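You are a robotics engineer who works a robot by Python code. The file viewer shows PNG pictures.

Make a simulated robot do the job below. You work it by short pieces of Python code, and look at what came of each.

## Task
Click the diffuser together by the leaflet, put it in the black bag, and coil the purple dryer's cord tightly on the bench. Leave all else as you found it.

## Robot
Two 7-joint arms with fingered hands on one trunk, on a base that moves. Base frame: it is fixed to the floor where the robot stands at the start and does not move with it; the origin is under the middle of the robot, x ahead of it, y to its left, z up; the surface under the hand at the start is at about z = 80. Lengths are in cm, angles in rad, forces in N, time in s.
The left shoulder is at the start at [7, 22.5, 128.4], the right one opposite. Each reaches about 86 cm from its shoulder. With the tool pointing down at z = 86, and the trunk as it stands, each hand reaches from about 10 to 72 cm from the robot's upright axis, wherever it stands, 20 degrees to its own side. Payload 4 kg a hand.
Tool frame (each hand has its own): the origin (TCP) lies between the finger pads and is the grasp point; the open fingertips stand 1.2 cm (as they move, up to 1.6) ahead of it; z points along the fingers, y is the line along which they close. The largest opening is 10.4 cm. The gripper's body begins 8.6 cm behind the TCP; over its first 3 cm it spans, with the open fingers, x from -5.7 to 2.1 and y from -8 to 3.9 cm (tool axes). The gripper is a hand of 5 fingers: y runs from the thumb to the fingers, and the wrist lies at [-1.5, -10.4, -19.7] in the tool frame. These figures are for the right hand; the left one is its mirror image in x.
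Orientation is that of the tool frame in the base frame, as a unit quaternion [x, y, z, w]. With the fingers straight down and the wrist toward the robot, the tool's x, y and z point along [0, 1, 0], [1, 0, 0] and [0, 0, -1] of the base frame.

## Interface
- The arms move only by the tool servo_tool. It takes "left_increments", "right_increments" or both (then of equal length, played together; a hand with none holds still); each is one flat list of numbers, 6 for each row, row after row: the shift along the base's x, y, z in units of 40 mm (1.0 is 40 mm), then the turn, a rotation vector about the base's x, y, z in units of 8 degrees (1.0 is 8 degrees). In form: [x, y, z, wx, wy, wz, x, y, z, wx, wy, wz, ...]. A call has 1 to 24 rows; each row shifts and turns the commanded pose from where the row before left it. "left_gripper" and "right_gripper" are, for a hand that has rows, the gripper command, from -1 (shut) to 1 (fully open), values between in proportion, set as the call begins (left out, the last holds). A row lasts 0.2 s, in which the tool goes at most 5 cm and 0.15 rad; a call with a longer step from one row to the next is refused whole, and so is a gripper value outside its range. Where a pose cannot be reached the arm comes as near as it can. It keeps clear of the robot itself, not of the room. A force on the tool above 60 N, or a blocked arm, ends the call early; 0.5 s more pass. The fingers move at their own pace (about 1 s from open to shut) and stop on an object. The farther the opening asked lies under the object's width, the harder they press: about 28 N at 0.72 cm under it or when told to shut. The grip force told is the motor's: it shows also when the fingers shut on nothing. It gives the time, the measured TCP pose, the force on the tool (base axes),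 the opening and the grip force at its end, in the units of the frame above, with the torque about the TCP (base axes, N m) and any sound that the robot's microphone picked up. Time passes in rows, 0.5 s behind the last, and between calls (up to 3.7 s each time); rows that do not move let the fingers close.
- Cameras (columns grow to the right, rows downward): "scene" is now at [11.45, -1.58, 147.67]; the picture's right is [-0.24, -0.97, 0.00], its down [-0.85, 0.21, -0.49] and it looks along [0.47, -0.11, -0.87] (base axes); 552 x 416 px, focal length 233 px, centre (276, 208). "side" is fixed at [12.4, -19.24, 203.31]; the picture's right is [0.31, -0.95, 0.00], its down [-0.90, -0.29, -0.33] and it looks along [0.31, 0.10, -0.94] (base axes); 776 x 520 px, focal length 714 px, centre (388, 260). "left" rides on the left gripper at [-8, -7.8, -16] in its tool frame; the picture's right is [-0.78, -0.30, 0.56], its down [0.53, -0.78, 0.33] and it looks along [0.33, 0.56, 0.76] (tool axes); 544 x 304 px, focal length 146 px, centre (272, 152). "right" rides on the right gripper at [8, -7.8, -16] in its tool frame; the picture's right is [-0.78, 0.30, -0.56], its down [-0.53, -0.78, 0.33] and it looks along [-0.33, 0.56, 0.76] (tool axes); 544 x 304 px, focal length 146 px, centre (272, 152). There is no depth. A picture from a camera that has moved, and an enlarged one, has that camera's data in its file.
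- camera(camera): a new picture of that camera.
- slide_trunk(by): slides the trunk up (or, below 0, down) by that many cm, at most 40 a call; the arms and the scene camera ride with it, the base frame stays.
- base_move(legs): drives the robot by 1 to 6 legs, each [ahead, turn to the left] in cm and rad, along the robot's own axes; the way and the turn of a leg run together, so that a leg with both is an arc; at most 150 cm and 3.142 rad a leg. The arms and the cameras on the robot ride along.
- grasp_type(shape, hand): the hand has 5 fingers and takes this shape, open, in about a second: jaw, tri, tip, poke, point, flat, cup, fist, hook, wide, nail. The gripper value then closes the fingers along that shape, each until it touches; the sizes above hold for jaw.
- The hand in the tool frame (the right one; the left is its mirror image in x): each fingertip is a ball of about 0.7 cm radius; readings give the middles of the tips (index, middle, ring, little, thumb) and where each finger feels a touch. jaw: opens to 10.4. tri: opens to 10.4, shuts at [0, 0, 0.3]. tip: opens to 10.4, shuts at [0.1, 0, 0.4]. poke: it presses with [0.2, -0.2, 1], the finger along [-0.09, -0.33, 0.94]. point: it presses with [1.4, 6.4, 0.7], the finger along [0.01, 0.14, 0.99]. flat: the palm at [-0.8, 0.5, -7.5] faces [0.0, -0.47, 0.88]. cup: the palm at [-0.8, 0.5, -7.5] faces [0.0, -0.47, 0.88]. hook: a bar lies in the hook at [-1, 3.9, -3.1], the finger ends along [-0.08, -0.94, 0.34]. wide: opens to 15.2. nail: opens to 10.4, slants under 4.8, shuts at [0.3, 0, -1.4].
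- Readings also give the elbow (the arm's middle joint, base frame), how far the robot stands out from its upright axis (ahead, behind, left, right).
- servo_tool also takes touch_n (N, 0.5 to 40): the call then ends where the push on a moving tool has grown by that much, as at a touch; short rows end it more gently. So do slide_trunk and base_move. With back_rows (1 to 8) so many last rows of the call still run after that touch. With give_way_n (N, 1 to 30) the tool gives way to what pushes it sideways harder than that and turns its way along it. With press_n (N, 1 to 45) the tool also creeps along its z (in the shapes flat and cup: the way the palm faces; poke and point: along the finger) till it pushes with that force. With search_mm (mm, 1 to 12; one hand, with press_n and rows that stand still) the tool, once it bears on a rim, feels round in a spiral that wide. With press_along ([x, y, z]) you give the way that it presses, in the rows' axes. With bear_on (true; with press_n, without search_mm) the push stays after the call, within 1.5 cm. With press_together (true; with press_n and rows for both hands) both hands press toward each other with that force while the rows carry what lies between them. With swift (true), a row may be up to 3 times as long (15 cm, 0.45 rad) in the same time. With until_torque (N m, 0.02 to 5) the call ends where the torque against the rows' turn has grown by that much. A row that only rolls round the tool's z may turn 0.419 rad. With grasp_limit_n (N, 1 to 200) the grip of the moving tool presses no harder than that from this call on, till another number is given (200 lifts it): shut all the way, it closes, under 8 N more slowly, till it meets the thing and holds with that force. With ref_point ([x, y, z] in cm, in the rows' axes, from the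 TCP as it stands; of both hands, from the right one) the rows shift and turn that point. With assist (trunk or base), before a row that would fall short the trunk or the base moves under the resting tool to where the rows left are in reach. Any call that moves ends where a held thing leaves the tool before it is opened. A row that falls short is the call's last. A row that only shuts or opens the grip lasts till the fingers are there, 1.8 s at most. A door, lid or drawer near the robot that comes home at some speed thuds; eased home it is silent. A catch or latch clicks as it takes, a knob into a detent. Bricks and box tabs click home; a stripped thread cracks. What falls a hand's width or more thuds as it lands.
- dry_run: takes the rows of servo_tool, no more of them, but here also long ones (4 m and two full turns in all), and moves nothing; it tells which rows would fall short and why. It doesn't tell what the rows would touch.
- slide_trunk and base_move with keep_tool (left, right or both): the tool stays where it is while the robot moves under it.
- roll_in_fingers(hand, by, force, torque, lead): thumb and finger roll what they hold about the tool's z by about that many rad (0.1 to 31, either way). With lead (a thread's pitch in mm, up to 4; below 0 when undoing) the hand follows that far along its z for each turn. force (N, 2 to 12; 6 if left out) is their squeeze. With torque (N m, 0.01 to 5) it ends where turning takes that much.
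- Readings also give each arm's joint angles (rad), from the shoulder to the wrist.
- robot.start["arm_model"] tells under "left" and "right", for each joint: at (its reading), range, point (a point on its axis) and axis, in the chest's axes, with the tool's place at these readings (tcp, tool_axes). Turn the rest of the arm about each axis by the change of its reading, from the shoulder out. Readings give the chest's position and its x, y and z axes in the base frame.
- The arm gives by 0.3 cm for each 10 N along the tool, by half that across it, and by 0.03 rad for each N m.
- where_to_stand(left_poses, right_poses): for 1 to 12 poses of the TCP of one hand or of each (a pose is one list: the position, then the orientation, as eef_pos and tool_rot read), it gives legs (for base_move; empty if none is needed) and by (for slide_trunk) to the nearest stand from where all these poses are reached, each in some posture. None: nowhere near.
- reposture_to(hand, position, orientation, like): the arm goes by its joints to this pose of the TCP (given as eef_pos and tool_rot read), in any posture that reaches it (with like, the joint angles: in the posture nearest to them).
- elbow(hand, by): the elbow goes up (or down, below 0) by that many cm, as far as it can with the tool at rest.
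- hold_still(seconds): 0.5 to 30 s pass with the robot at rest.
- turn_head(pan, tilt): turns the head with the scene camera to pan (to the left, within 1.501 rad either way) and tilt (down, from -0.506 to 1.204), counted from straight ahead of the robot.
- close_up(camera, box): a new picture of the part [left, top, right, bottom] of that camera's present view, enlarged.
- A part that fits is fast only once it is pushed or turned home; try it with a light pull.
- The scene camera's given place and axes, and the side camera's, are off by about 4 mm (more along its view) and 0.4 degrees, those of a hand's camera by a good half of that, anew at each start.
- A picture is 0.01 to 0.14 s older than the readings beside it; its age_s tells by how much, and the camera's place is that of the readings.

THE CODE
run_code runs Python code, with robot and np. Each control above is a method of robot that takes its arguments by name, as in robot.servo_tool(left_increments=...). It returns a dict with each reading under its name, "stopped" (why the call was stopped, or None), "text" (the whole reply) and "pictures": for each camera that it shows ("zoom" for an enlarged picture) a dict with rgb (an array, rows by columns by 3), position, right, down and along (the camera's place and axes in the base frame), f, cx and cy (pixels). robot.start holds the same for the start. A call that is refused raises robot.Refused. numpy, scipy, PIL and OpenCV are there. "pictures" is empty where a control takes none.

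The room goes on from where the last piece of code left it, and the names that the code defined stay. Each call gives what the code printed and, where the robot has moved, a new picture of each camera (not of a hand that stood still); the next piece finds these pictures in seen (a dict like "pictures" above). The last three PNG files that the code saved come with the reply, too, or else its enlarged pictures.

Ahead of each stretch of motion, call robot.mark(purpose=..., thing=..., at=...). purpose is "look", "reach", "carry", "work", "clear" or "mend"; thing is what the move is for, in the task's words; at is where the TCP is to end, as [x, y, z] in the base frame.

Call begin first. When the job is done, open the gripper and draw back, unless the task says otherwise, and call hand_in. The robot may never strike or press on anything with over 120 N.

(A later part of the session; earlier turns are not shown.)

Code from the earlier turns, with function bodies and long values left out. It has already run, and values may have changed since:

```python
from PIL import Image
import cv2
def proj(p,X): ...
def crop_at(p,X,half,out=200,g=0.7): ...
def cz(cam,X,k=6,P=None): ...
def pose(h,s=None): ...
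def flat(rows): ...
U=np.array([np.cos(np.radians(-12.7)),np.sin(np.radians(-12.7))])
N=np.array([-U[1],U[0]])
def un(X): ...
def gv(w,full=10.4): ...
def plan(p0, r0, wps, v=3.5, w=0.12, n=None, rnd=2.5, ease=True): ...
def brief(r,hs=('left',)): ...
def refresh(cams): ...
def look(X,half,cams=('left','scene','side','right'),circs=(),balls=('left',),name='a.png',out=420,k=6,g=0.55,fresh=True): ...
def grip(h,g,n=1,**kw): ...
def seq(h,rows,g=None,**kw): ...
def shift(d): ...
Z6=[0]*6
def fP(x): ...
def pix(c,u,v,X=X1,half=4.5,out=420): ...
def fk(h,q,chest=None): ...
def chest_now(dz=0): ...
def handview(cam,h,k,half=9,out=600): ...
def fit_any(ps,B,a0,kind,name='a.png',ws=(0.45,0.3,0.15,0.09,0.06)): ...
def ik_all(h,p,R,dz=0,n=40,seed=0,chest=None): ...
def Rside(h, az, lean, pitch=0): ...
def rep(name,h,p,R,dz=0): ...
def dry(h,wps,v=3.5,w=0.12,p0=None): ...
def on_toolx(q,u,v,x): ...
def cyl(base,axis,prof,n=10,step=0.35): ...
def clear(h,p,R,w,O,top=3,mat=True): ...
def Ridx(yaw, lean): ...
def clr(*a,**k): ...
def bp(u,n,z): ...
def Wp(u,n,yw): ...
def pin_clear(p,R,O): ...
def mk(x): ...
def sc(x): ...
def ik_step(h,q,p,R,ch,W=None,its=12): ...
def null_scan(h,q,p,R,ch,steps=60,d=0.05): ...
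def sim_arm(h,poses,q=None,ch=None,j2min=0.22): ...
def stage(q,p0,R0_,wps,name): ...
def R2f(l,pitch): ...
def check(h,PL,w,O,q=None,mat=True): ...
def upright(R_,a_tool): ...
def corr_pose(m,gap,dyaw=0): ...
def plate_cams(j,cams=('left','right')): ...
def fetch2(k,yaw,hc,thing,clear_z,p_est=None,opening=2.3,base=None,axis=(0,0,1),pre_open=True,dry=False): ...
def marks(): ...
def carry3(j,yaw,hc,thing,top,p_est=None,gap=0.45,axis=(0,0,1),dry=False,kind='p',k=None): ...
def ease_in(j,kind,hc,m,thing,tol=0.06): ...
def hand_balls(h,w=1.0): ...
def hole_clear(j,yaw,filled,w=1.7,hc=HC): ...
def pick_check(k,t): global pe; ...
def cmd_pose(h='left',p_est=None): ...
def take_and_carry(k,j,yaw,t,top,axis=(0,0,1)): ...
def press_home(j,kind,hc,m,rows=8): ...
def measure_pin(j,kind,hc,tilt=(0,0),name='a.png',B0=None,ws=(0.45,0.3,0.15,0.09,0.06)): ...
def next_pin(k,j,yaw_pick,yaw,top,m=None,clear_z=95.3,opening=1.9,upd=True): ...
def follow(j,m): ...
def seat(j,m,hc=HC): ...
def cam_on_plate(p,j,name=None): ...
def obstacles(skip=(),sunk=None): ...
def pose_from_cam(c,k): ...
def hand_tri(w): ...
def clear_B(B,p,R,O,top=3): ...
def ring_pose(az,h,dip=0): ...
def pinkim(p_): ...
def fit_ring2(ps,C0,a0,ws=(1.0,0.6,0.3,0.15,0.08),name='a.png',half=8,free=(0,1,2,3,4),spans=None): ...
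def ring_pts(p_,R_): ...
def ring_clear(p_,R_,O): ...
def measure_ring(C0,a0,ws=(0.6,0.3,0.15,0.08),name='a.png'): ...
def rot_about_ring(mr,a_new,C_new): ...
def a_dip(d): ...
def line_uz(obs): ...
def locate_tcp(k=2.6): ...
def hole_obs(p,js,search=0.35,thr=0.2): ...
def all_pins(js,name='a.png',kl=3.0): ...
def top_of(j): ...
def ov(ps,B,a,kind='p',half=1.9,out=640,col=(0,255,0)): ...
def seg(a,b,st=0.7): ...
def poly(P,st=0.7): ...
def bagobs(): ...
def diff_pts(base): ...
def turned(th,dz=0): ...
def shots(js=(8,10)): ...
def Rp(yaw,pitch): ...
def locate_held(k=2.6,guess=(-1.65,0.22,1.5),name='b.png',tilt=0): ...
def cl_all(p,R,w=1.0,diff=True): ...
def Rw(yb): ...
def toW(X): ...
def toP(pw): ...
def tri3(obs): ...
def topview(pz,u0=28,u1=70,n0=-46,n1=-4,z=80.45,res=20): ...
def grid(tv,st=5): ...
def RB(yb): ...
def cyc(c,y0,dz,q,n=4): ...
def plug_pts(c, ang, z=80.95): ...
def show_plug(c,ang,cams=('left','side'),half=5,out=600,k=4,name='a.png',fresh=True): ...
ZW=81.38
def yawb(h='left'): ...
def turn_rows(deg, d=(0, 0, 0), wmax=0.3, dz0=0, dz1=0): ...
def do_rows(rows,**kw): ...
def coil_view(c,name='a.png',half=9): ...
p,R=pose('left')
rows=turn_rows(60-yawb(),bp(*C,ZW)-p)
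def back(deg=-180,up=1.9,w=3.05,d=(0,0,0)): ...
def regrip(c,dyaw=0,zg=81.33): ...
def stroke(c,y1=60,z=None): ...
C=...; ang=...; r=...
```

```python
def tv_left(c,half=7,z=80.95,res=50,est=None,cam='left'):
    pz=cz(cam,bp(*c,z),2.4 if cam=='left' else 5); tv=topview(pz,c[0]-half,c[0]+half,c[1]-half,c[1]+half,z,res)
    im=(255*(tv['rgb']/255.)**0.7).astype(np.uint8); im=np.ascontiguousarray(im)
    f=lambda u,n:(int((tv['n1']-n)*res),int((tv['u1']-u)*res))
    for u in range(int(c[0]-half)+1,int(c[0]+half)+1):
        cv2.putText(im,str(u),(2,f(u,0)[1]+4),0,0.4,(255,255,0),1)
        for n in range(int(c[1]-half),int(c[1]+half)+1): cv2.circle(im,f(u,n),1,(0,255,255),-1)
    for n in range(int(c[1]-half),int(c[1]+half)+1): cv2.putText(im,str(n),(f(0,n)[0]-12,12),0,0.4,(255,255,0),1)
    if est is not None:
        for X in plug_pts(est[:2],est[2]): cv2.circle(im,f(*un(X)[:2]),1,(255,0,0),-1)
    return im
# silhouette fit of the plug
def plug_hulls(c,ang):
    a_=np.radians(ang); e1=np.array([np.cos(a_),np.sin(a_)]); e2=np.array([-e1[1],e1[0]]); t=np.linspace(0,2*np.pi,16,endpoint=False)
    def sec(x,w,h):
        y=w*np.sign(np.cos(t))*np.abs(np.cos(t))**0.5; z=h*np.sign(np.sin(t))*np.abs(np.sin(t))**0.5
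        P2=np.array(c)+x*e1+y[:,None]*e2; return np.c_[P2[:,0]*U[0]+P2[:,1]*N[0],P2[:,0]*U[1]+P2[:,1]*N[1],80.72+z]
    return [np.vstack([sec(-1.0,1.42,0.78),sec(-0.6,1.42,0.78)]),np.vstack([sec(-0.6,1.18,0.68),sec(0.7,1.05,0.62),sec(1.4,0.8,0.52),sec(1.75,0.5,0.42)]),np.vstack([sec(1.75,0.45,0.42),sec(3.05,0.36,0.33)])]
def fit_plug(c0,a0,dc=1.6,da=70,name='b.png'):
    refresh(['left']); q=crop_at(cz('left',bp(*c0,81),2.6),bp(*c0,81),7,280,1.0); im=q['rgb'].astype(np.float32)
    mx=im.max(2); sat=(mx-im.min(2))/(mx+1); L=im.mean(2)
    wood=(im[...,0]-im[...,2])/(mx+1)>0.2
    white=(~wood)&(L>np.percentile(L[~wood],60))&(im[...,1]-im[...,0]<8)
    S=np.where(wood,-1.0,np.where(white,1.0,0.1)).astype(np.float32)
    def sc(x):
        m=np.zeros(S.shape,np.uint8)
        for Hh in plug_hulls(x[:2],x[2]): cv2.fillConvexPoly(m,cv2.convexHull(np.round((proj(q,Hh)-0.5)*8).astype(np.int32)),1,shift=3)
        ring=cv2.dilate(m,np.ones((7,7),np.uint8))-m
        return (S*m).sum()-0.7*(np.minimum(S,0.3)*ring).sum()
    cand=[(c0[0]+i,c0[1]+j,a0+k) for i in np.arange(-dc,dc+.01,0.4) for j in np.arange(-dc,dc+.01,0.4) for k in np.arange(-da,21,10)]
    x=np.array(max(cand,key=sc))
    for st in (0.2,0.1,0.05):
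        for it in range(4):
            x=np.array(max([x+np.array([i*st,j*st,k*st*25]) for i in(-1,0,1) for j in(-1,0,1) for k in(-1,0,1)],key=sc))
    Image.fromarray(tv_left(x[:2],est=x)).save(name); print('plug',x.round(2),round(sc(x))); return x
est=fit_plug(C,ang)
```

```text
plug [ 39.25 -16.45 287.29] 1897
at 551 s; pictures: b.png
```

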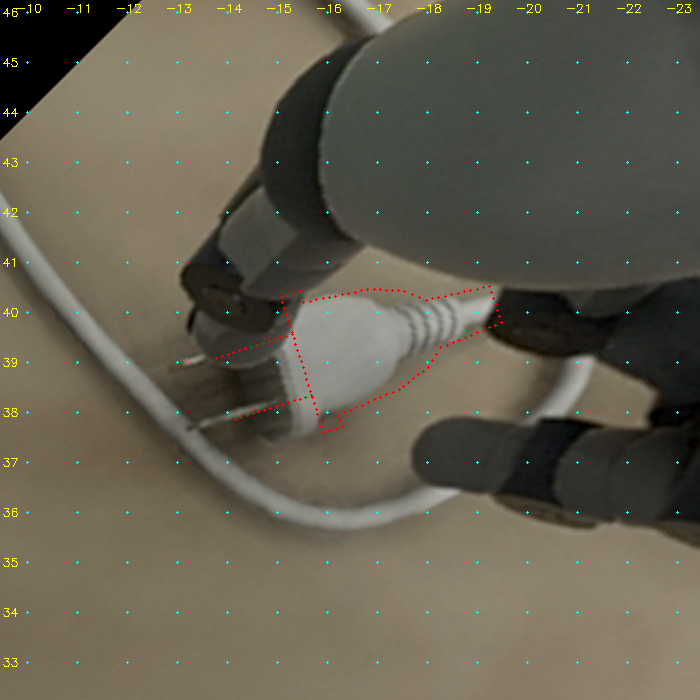

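```python
def fit_plug(c0,a0,dc=1.6,da=70,name='b.png'):
    refresh(['left']); q=crop_at(cz('left',bp(*c0,81),2.6),bp(*c0,81),7,280,1.0); im=q['rgb'].astype(np.float32)
    mx=im.max(2); L=im.mean(2)
    wood=(im[...,0]-im[...,2])/(mx+1)>0.2
    white=(~wood)&(L>np.percentile(L[~wood],60))&(im[...,1]-im[...,0]<8)
    S=np.where(wood,-1.0,np.where(white,1.0,0.0)).astype(np.float32); cam=un(np.array(q['position']))[:2]
    fill=lambda m,Hh,v: cv2.fillConvexPoly(m,cv2.convexHull(np.round((proj(q,Hh)-0.5)*8).astype(np.int32)),v,shift=3)
    def sc(x):
        m=np.zeros(S.shape,np.uint8); HH=plug_hulls(x[:2],x[2])
        for Hh in HH: fill(m,Hh,1)
        ring=cv2.dilate(m,np.ones((7,7),np.uint8))-m; e1=np.array([np.cos(np.radians(x[2])),np.sin(np.radians(x[2]))]); extra=0
        if (cam-np.array(x[:2])+e1)@e1<0:
            f=np.zeros_like(m); fill(f,HH[0][:16],1); m=m*(1-f); extra=-0.5*(np.abs(S)*f).sum()
        return (S*m).sum()-0.7*(np.minimum(S,0.5)*ring).sum()+extra
    cand=[(c0[0]+i,c0[1]+j,a0+k) for i in np.arange(-dc,dc+.01,0.4) for j in np.arange(-dc,dc+.01,0.4) for k in np.arange(-da,21,10)]
    x=np.array(max(cand,key=sc))
    for st in (0.2,0.1,0.05):
        for it in range(4):
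            x=np.array(max([x+np.array([i*st,j*st,k*st*25]) for i in(-1,0,1) for j in(-1,0,1) for k in(-1,0,1)],key=sc))
    Image.fromarray(tv_left(x[:2],est=x)).save(name); print('plug',x.round(2),round(sc(x))); return x
est=fit_plug(C,ang)
p,R=pose('left')
for y in (-164,-200,-240,-280):
    PL=[(bp(39.03,-15.57,83.3),RB(k)) for k in np.arange(-120,y-1,-4)]; q4,E=sim_arm('left',PL)
    rows=turn_rows(y-yawb(),bp(39.03,-15.57,83.3)-p,wmax=0.4); d=robot.dry_run(left_increments=flat(rows))
    print(y,E[:,3].max().round(2),E[-1,:3].round(0),E[:,1].max().round(0),q4.round(2),d['text'][:150].split('\n')[0])
```

```text
plug [ 39.1  -15.75 287.29] 1815
-164 0.0 [ 49.   2. 130.] 8.0 [ 0.85  0.96 -1.98  1.44 -0.95  0.67  0.96] every row is in reach
-200 0.0 [ 50.  -4. 129.] 8.0 [ 0.96  0.8  -2.1   1.4  -1.21  0.92  0.78] every row is in reach
-240 0.0 [ 50. -10. 129.] 8.0 [ 1.06  0.63 -2.26  1.46 -1.51  1.08  0.59] every row is in reach
-280 0.0 [ 49. -15. 129.] 8.0 [ 1.11  0.48 -2.45  1.59 -1.87  1.16  0.46] every row is in reach
at 551 s; pictures: scene, side, b.png
```

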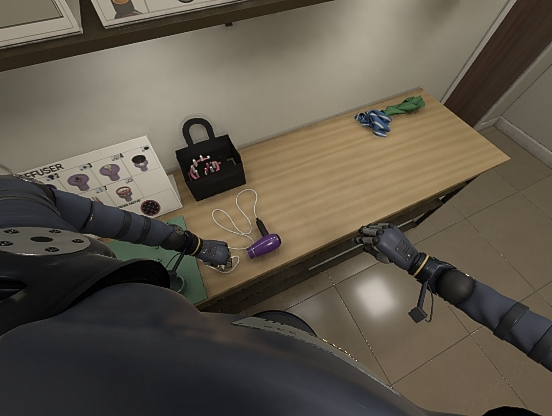

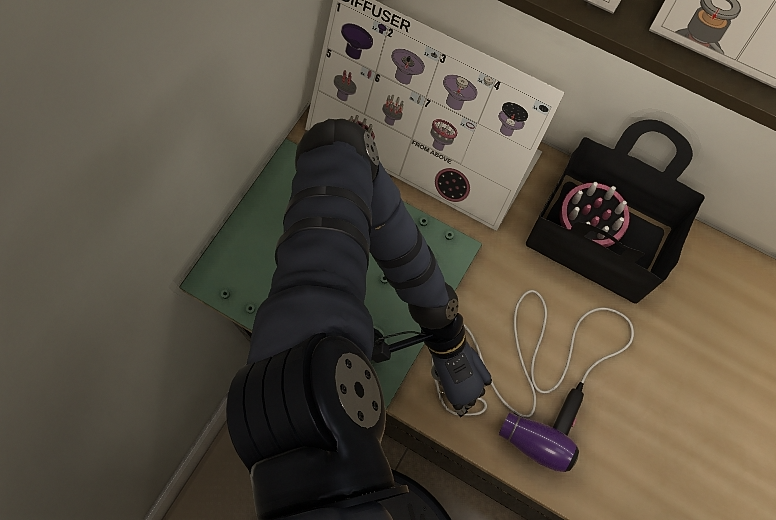

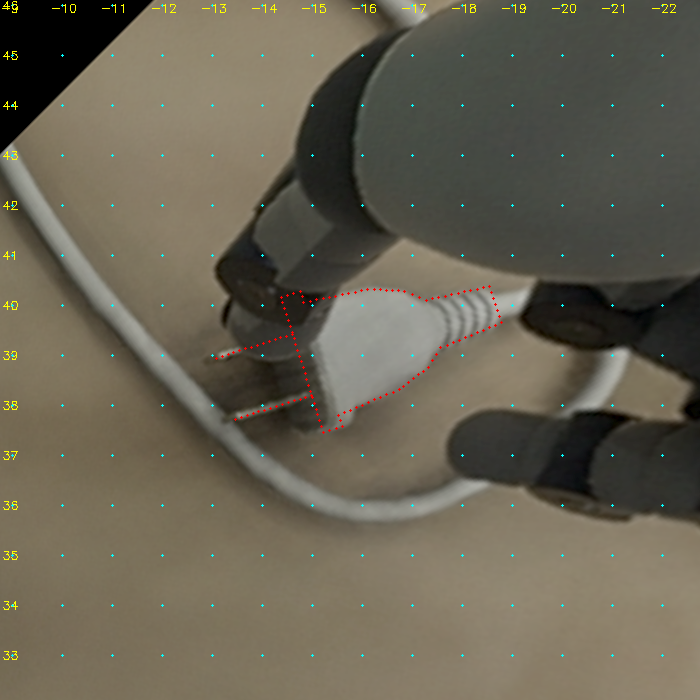

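```python
p,R=pose('left')
for c in ((39.1,-15.7),(46,-18),(52,-25)):
    PL=plan(p,R,[(bp(*c,83.3),R)],v=1)+[(bp(*c,83.3),RB(k)) for k in np.arange(-120,-361,-4)]; q4,E=sim_arm('left',PL); n0=len(PL)-61
    print(c,'err',E[n0::5,3].round(1),'\n  elbow',E[n0::15,:3].round(0).tolist(),q4.round(2))
    for y in (-320,-343,-365):
        rows=turn_rows(y+120,bp(*c,83.3)-p,wmax=0.4); d=robot.dry_run(left_increments=flat(rows)); print('  ',y,len(rows),d['text'][:260].split('\n')[0])
```

```text
(39.1, -15.7) err [0.  0.  0.  0.  0.  0.  0.  0.  0.  0.  0.  0.  0.5] 
  elbow [[46.0, 8.0, 130.0], [49.0, -1.0, 129.0], [49.0, -10.0, 129.0], [48.0, -17.0, 129.0], [48.0, -11.0, 127.0]] [ 1.01  0.55 -2.57  1.83 -2.86  1.4  -0.1 ]
   -320 12 every row is in reach
   -343 13 every row is in reach
   -365 14 left hand would fall short: row 13, 14 (row 13: joint 3, 5 at its end (1 is at the shoulder); short by 0.1 cm and 0.14 rad; another posture of the arm reaches the last pose; with assist the robot looks for a place from which the rows are in reach)
(46, -18) err [0.  0.  0.  0.  0.  0.  0.  0.  0.  0.  0.  0.  0.3] 
  elbow [[47.0, 6.0, 129.0], [49.0, -3.0, 128.0], [49.0, -10.0, 129.0], [49.0, -14.0, 130.0], [50.0, -10.0, 130.0]] [ 1.1   0.62 -2.57  1.72 -2.86  1.21 -0.22]
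   -320 15 every row is in reach
   -343 16 every row is in reach
   -365 17 left hand would fall short: row 16, 17 (row 16: joint 3, 5 at its end (1 is at the shoulder); short by 0.1 cm and 0.087 rad; another posture of the arm reaches the last pose; with assist the robot looks for a place from which the rows are in reach)
(52, -25) err [0. 0. 0. 0. 0. 0. 0. 0. 0. 0. 0. 0. 0.] 
  elbow [[48.0, -1.0, 128.0], [47.0, -11.0, 126.0], [46.0, -17.0, 127.0], [48.0, -19.0, 130.0], [50.0, -14.0, 131.0]] [ 1.19  0.52 -2.57  1.52 -2.74  1.03 -0.36]
   -320 20 every row is in reach
   -343 21 every row is in reach
   -365 22 every row is in reach
at 551 s; pictures: scene, side
```

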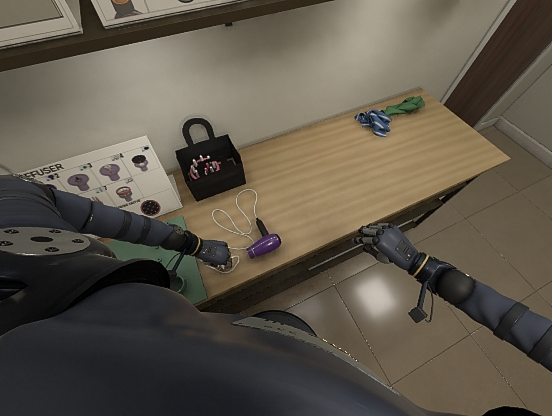

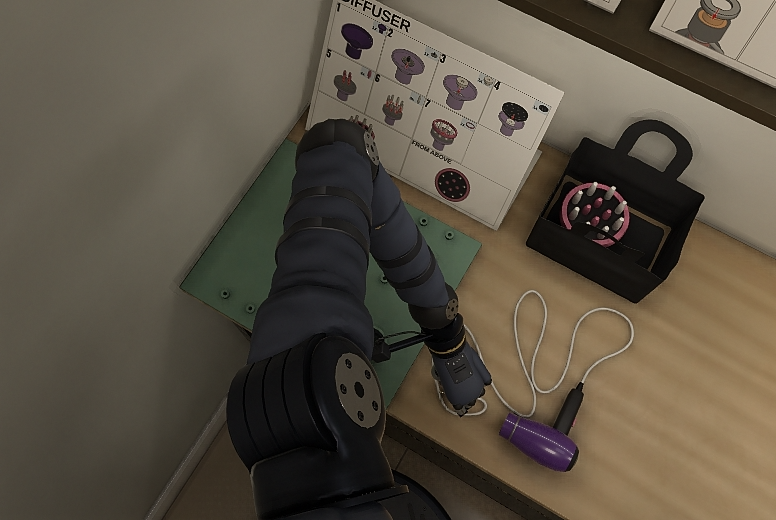

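```python
YW=[-120.0]
def yawu():
    y=yawb(); y+=360*np.round((YW[0]-y)/360); YW[0]=y; return y
def turn_to(y1,tgt,wmax=0.4,**kw):
    p,R=pose('left'); y0=yawu(); rows=turn_rows(y1-y0,np.array(tgt)-p,wmax=wmax)
    r=do_rows(rows,**kw)
    if r is not None: YW[0]=y1; print('yaw',round(yawu()),r['left_joint angles'])
    return r
def stroke(c,y1=60,z=None,wmax=0.33):
    z=z or ZW; robot.mark(purpose='work',thing="coil the dryer's cord",at=list(map(float,bp(*c,z))))
    return turn_to(y1,bp(*c,z),wmax=wmax)
robot.mark(purpose='reach',thing="plug of the dryer's cord",at=list(map(float,bp(39.25,-15.7,81.3))))
r=turn_to(-343,bp(39.25,-15.7,83.1))
if r is not None and regrip((39.25,-15.7)):
    C=(39.0,-15.8); r=stroke(C,-120); coil_view(C)
```

```text
left t 554.1 pos [ 34.77 -23.85  83.09] rpy [0.33 0.15 4.62] F [-0.1, -0.3, 0.0] M [0.02, -0.01, 0.01] w 3.17 grip 0.1 elbow(un) [ 48.04  -8.52 126.01]
   >> left joints allow a turn about the tool's z of: [0.175, -6.283] | stops so far: 1
yaw -343 [0.93, 0.602, -2.41, 1.78, -2.782, 1.433, -0.068]
grip w 2.51 F [-0.02, 0.21, -0.03] touch [[0.04, 1.32, 0.46], None, None, None, [0.01, -1.36, 0.17]] [ 39.37 -15.8   81.29]
left t 560.0 pos [ 34.58 -23.93  81.44] rpy [   0.06    0.15 -132.82] F [0.1, -0.3, 0.6] M [0.01, 0.01, -0.02] w 2.43 grip 7.8 elbow(un) [ 42.75  10.25 126.32]
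   >> left_touch: [[-0.03, 1.27, 0.41], -, -, -, [0.02, -1.36, 0.32]] | left joints allow a turn about the tool's z of: [4.014, -4.712] | stops so far: 1
yaw -120 [0.222, 1.054, -1.285, 1.496, -1.054, 0.36, 1.391]
at 560 s; pictures: scene, left, side, a.png
```

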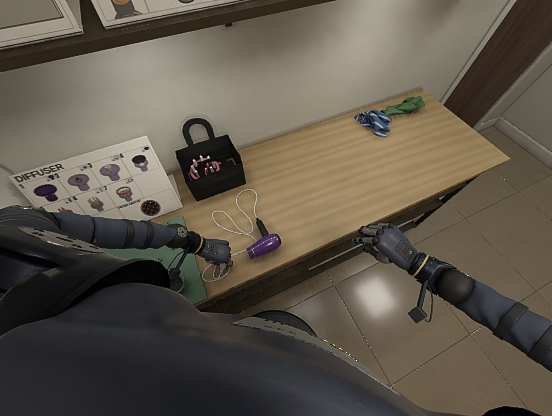

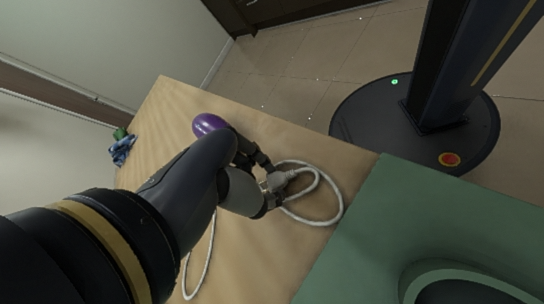

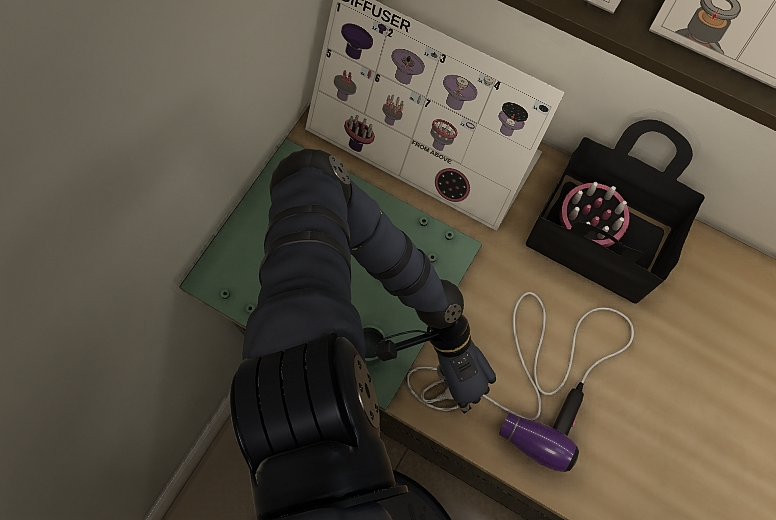

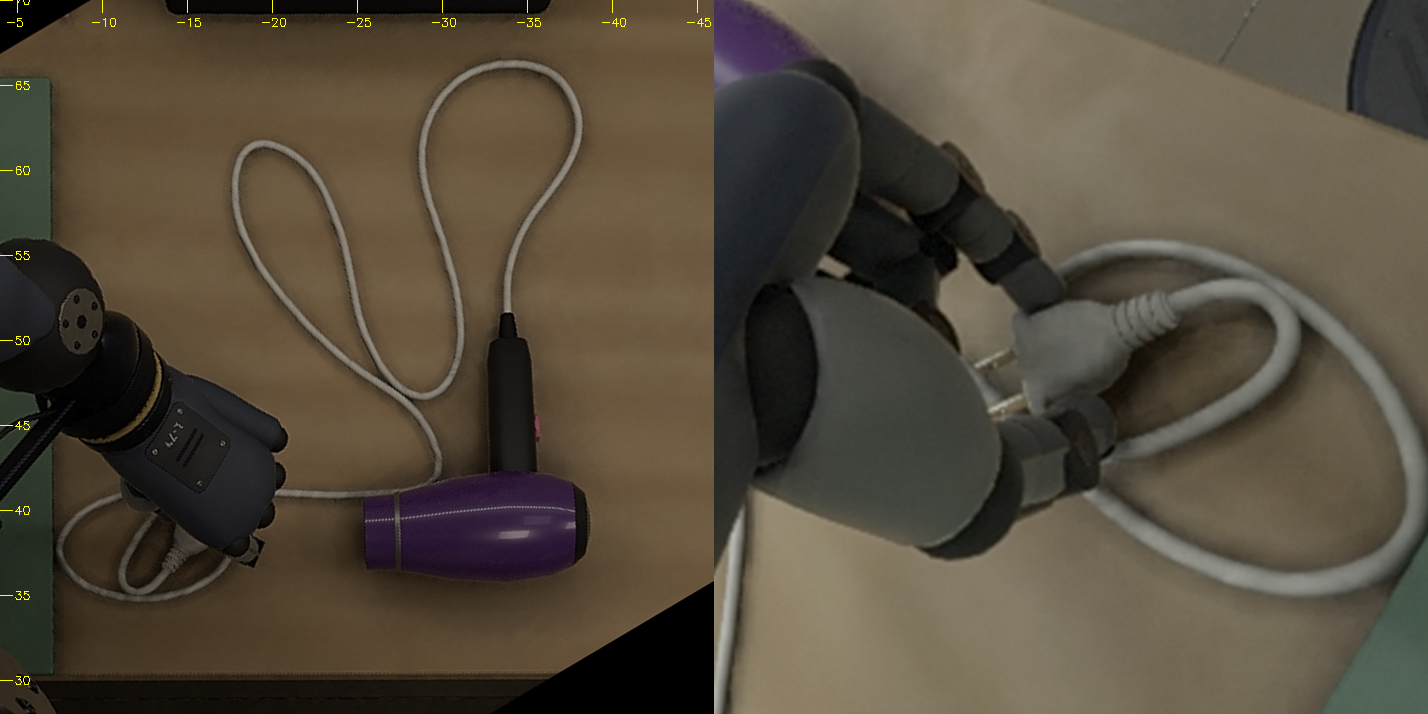

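```python
C=(42.5,-15.8); r=stroke(C,60); coil_view(C)
```

```text
left t 563.1 pos [ 37.99 -24.67  81.42] rpy [-0.08  0.21 47.18] F [0.7, 1.3, 2.1] M [0.0, -0.03, -0.04] w 2.42 grip 7.8 elbow(un) [ 29.97   3.81 114.01]
   >> left_touch: [[-0.02, 1.41, 0.25], -, -, -, [0.05, -1.31, 0.28]] | left joints allow a turn about the tool's z of: [6.283, -1.745] | stops so far: 1
yaw 60 [-0.047, 0.475, -0.667, 1.534, -0.045, -1.716, 2.478]
at 563 s; pictures: scene, left, side, a.png
```

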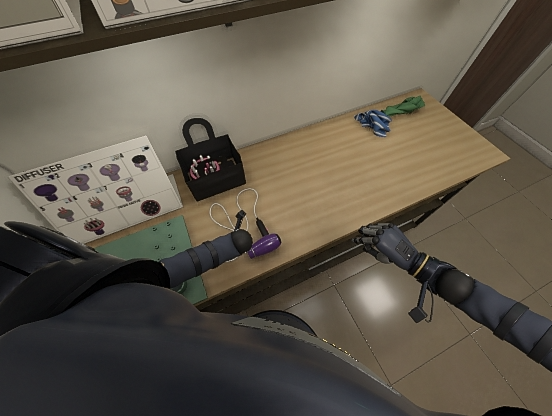

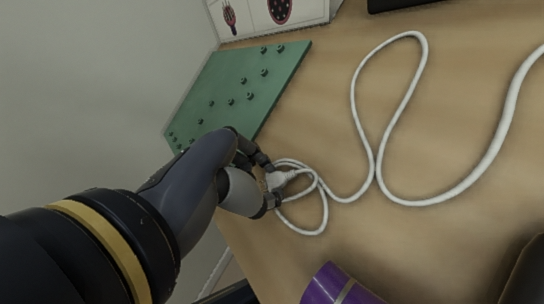

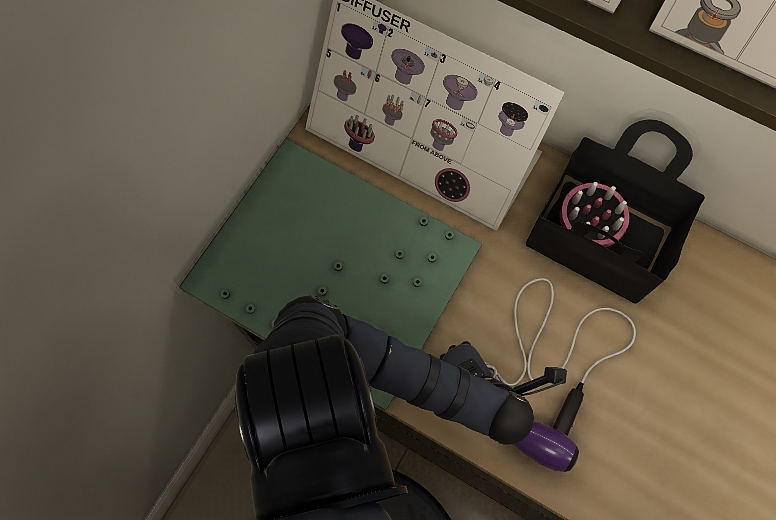

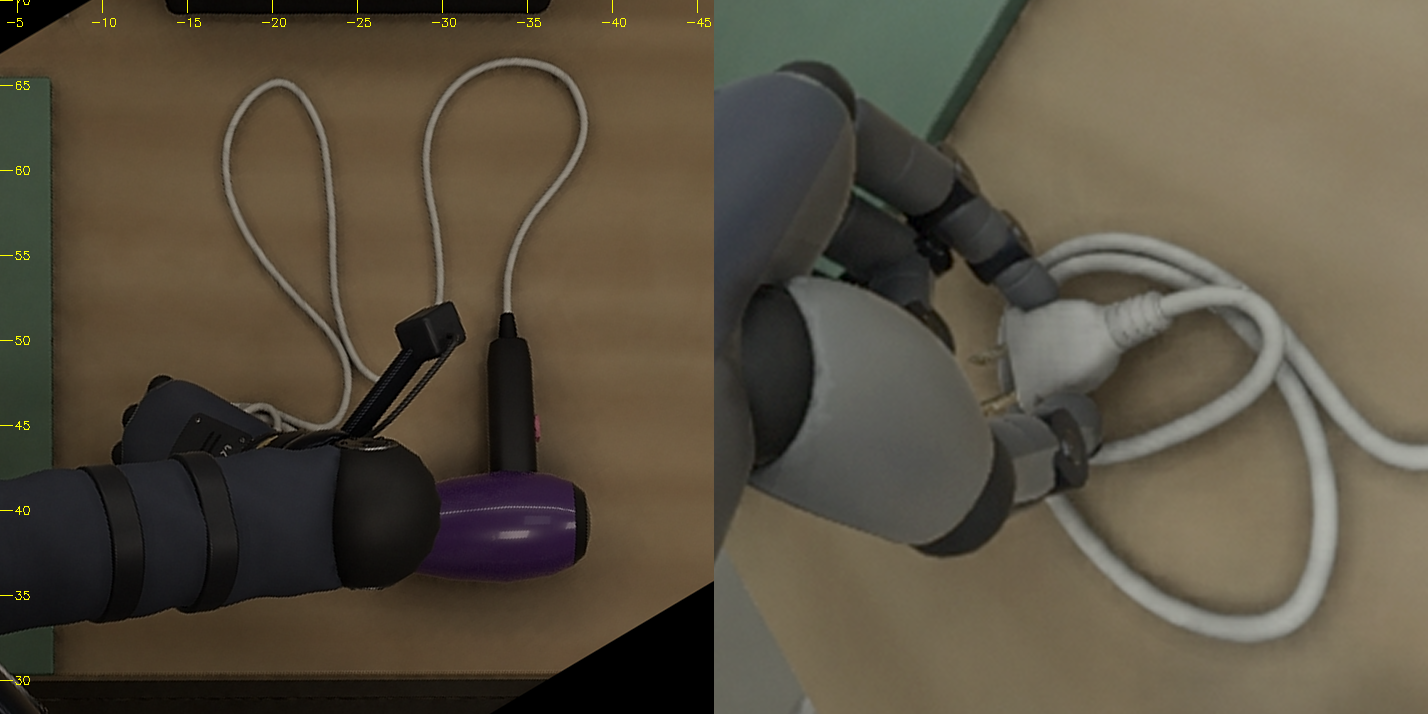

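```python
r=stroke(C,95)
ang=287.3+(yawu()+343)
def back(y1,up=2.0,w=3.05,d=(0,0,0)):
    p,R=pose('left')
    robot.mark(purpose='reach',thing="plug of the dryer's cord",at=list(map(float,p+np.array(d))))
    rows=[Z6,shift([0,0,up*0.35]),shift([0,0,up*0.45])]+turn_rows(y1-yawu(),d,wmax=0.41,dz0=up*0.2)
    r=do_rows(rows,g=gv(w))
    if r is not None: YW[0]=y1; print('yaw',round(yawu()),r['left_joint angles'])
    return r
r=back(-290)
if r is not None:
    est=fit_plug(C,ang,da=110); coil_view(C)
```

```text
left t 564.5 pos [ 37.91 -24.79  81.32] rpy [ 0.24 -0.1  82.09] F [0.0, 1.2, 2.7] M [-0.02, 0.01, -0.07] w 2.42 grip 8.2 elbow(un) [ 28.44  -0.53 112.32]
   >> left_touch: [[0.02, 1.4, 0.33], -, -, -, [0.07, -1.29, 0.15]] | left joints allow a turn about the tool's z of: [6.283, -1.222] | stops so far: 1
yaw 95 [0.009, 0.319, -0.405, 1.372, 0.079, -1.871, 2.759]
left t 570.0 pos [ 37.91 -24.7   83.25] rpy [ 0.08  0.14 57.01] F [0.1, -0.3, -0.5] M [0.0, 0.03, -0.02] w 3.11 grip 0.0 elbow(un) [ 48.18  -7.58 126.02]
   >> left joints allow a turn about the tool's z of: [1.047, -6.283] | stops so far: 1
yaw -290 [0.909, 0.656, -2.089, 1.566, -2.182, 1.398, 0.18]
plug [ 42.45 -15.7  711.35] 3004
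at 570 s; pictures: scene, left, side, b.png, a.png
```

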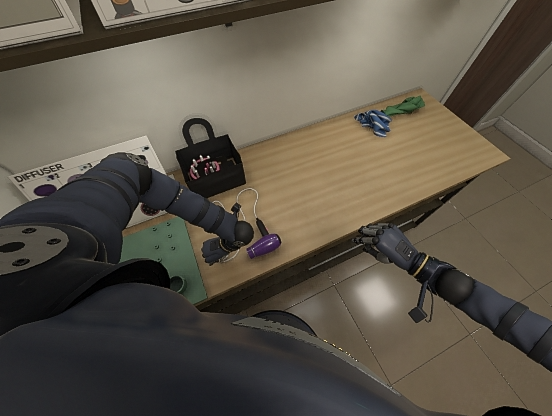

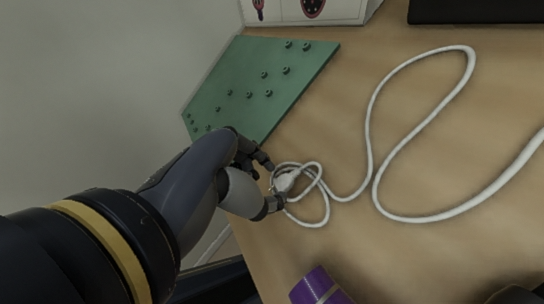

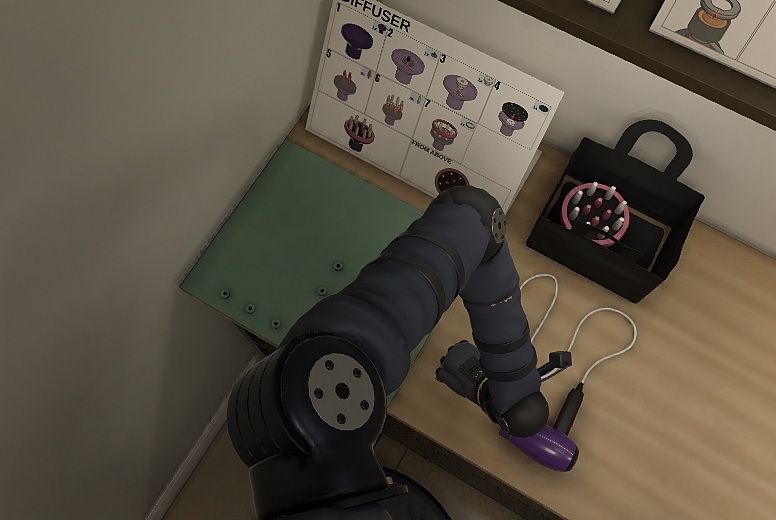

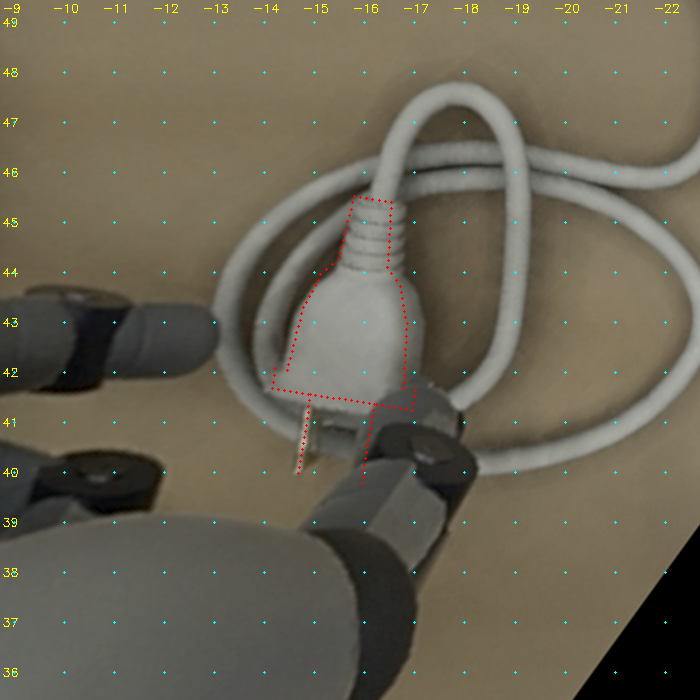

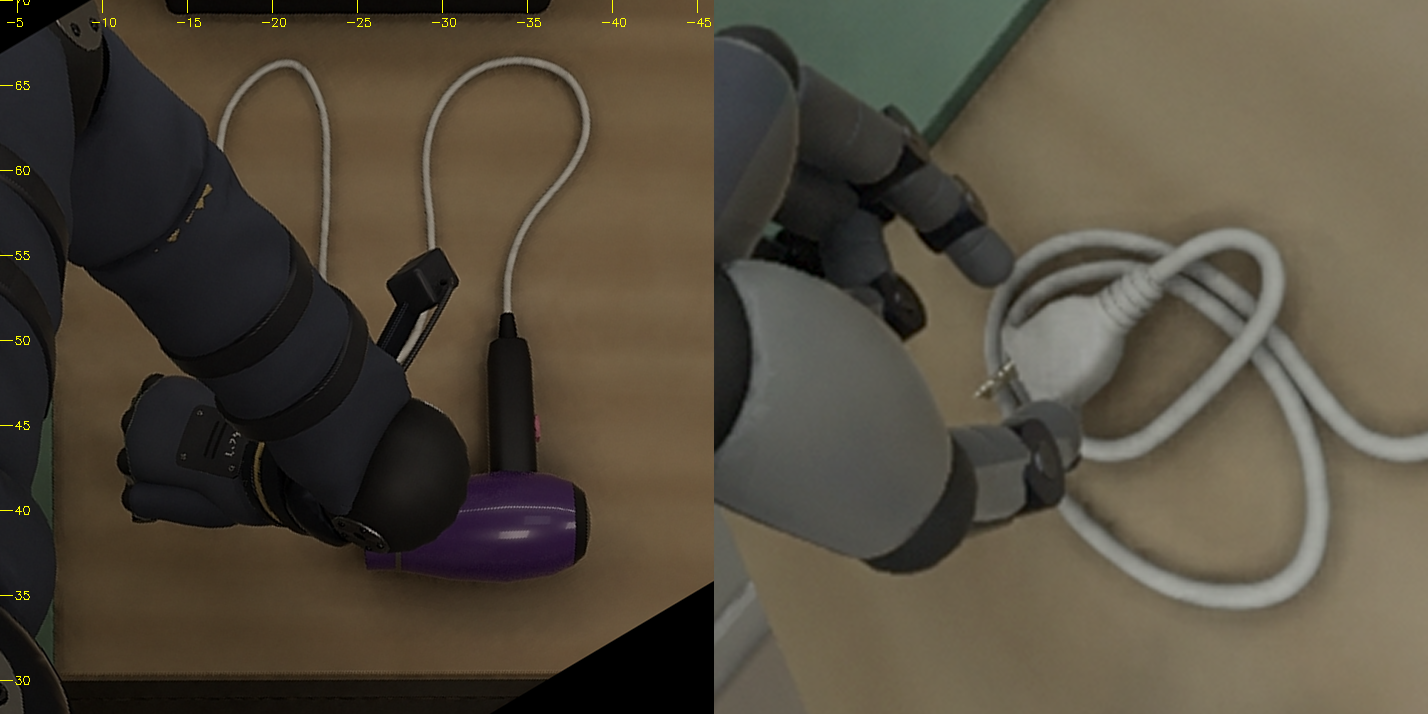

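```python
show_plug(est[:2],est[2],cams=('right','scene','left'),half=6,k=5,out=600,name='a.png')
```

```text
at 570 s; pictures: a.png
```

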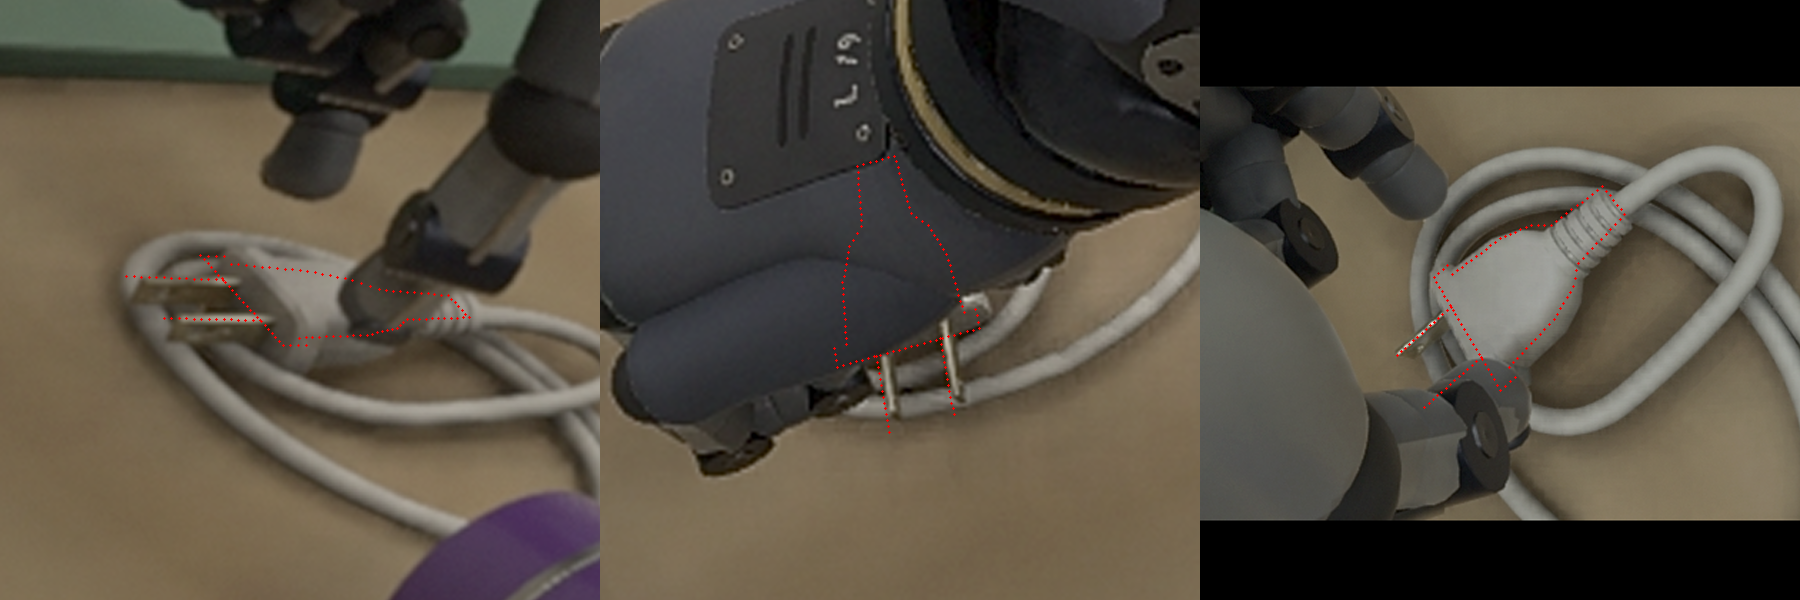

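```python
def regrip(c,dyaw=0,zg=81.45):
    p,R=pose('left'); d=bp(*c,zg)-p; w=np.radians(dyaw)/np.radians(8); n=max(2,int(np.ceil(abs(w))))
    rows=[list(np.array([d[0],d[1],d[2]*0.45])/4/n)+[0,0,w/n]]*n+[shift([0,0,d[2]*0.33]),shift([0,0,d[2]*0.22])]
    r=seq('left',rows,touch_n=3.5,quiet=True); YW[0]+=dyaw
    if r['stopped']:
        brief(r)
        if pose('left')[0][2]>81.75: return False
    r=grip('left',-1,n=1,grasp_limit_n=8,quiet=True); print('grip w',r['left_gripper_width'],'F',r['left_mean force'],'touch',r.get('left_touch'),un(pose('left')[0]))
    return 1.7<r['left_gripper_width']<2.8
ok=regrip((42.5,-15.6),dyaw=-279-yawu())
Z=look(bp(42.5,-16,81),6,cams=('left','right'),out=600,k=3.5,g=0.7,name='b.png')
if ok:
    C=(44.5,-16.0); r=stroke(C,-110,z=pose('left')[0][2]+0.03); coil_view(C)
```

```text
grip w 2.42 F [0.16, 0.18, 0.12] touch [[-0.04, 1.23, 0.39], None, None, None, [-0.1, -1.53, 0.25]] [ 42.57 -15.76  81.47]
left t 574.5 pos [ 40.06 -25.38  81.56] rpy [  -0.35    0.38 -122.52] F [-0.8, 0.6, 2.6] M [-0.01, 0.03, -0.03] w 2.22 grip 8.1 elbow(un) [ 43.93   9.82 127.16]
   >> left_touch: [[-0.12, 1.19, 0.35], -, -, -, [-0.03, -1.52, 0.35]] | left joints allow a turn about the tool's z of: [4.189, -5.934] | stops so far: 1
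yaw -110 [0.311, 1.066, -1.335, 1.393, -0.789, 0.347, 1.309]
at 575 s; pictures: scene, left, side, b.png, a.png
```

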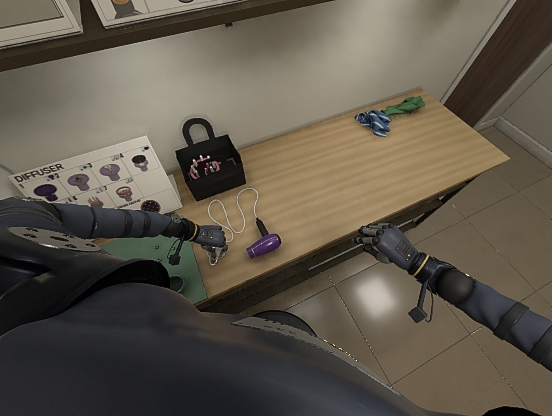

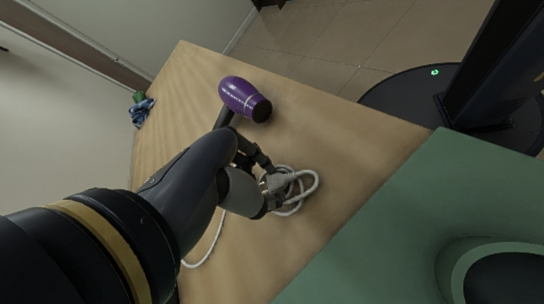

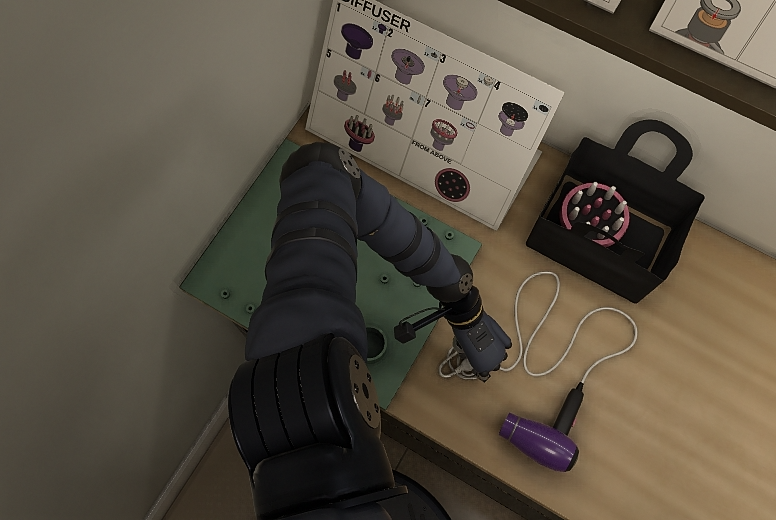

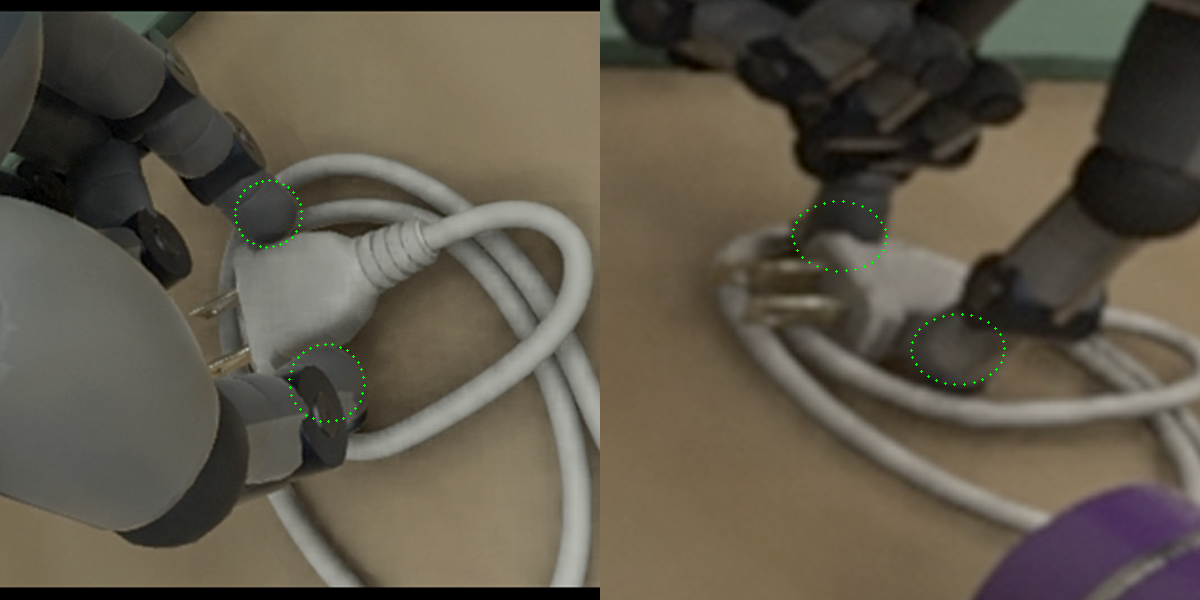

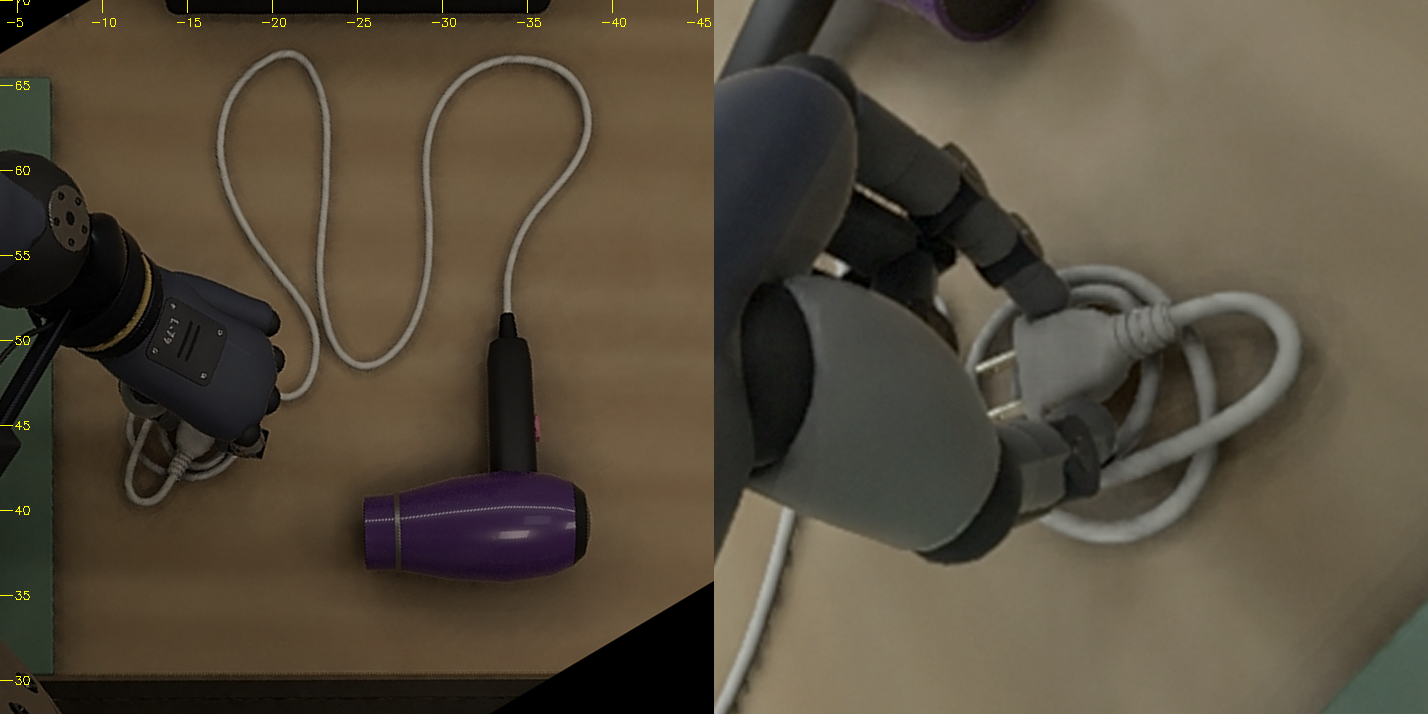

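```python
Z=look(bp(*C,81),5.5,cams=('right','scene','left'),out=620,k=5,g=0.6,name='a.png',balls=())
```

```text
at 575 s; pictures: a.png
```

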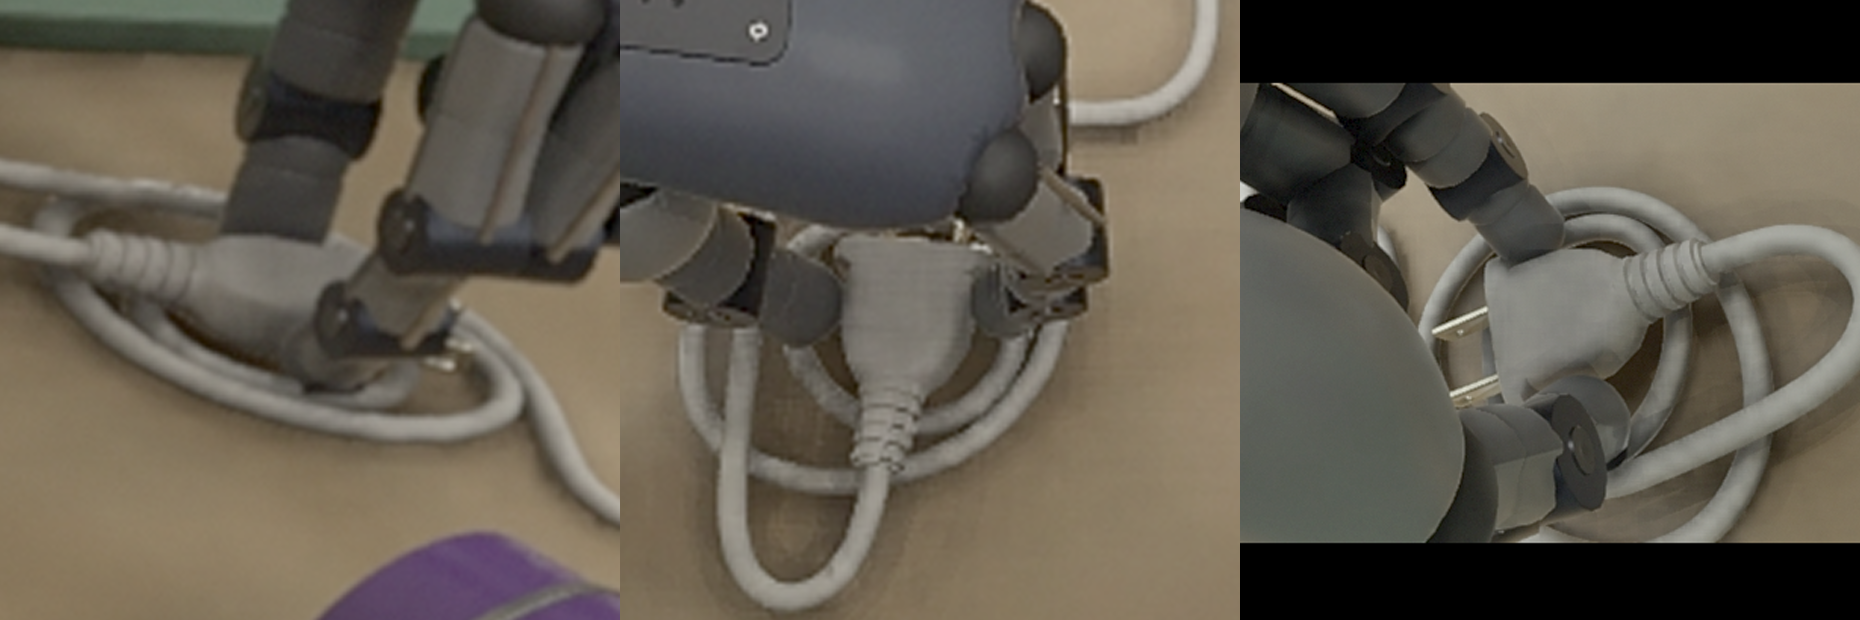

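```python
C=(44.0,-15.5); r=stroke(C,10,z=81.62); coil_view(C,half=8)
```

```text
left t 576.8 pos [ 39.4  -24.64  81.69] rpy [-0.    0.16 -2.92] F [0.0, 0.2, 0.4] M [0.01, -0.02, 0.02] w 2.22 grip 8.1 elbow(un) [ 31.31  10.79 117.66]
   >> left_touch: [[0.04, 1.21, 0.32], -, -, -, [-0.16, -1.48, 0.37]] | left joints allow a turn about the tool's z of: [6.283, -2.793] | stops so far: 1
yaw 10 [-0.204, 0.679, -0.737, 1.693, -0.309, -1.255, 1.963]
at 577 s; pictures: scene, left, side, a.png
```

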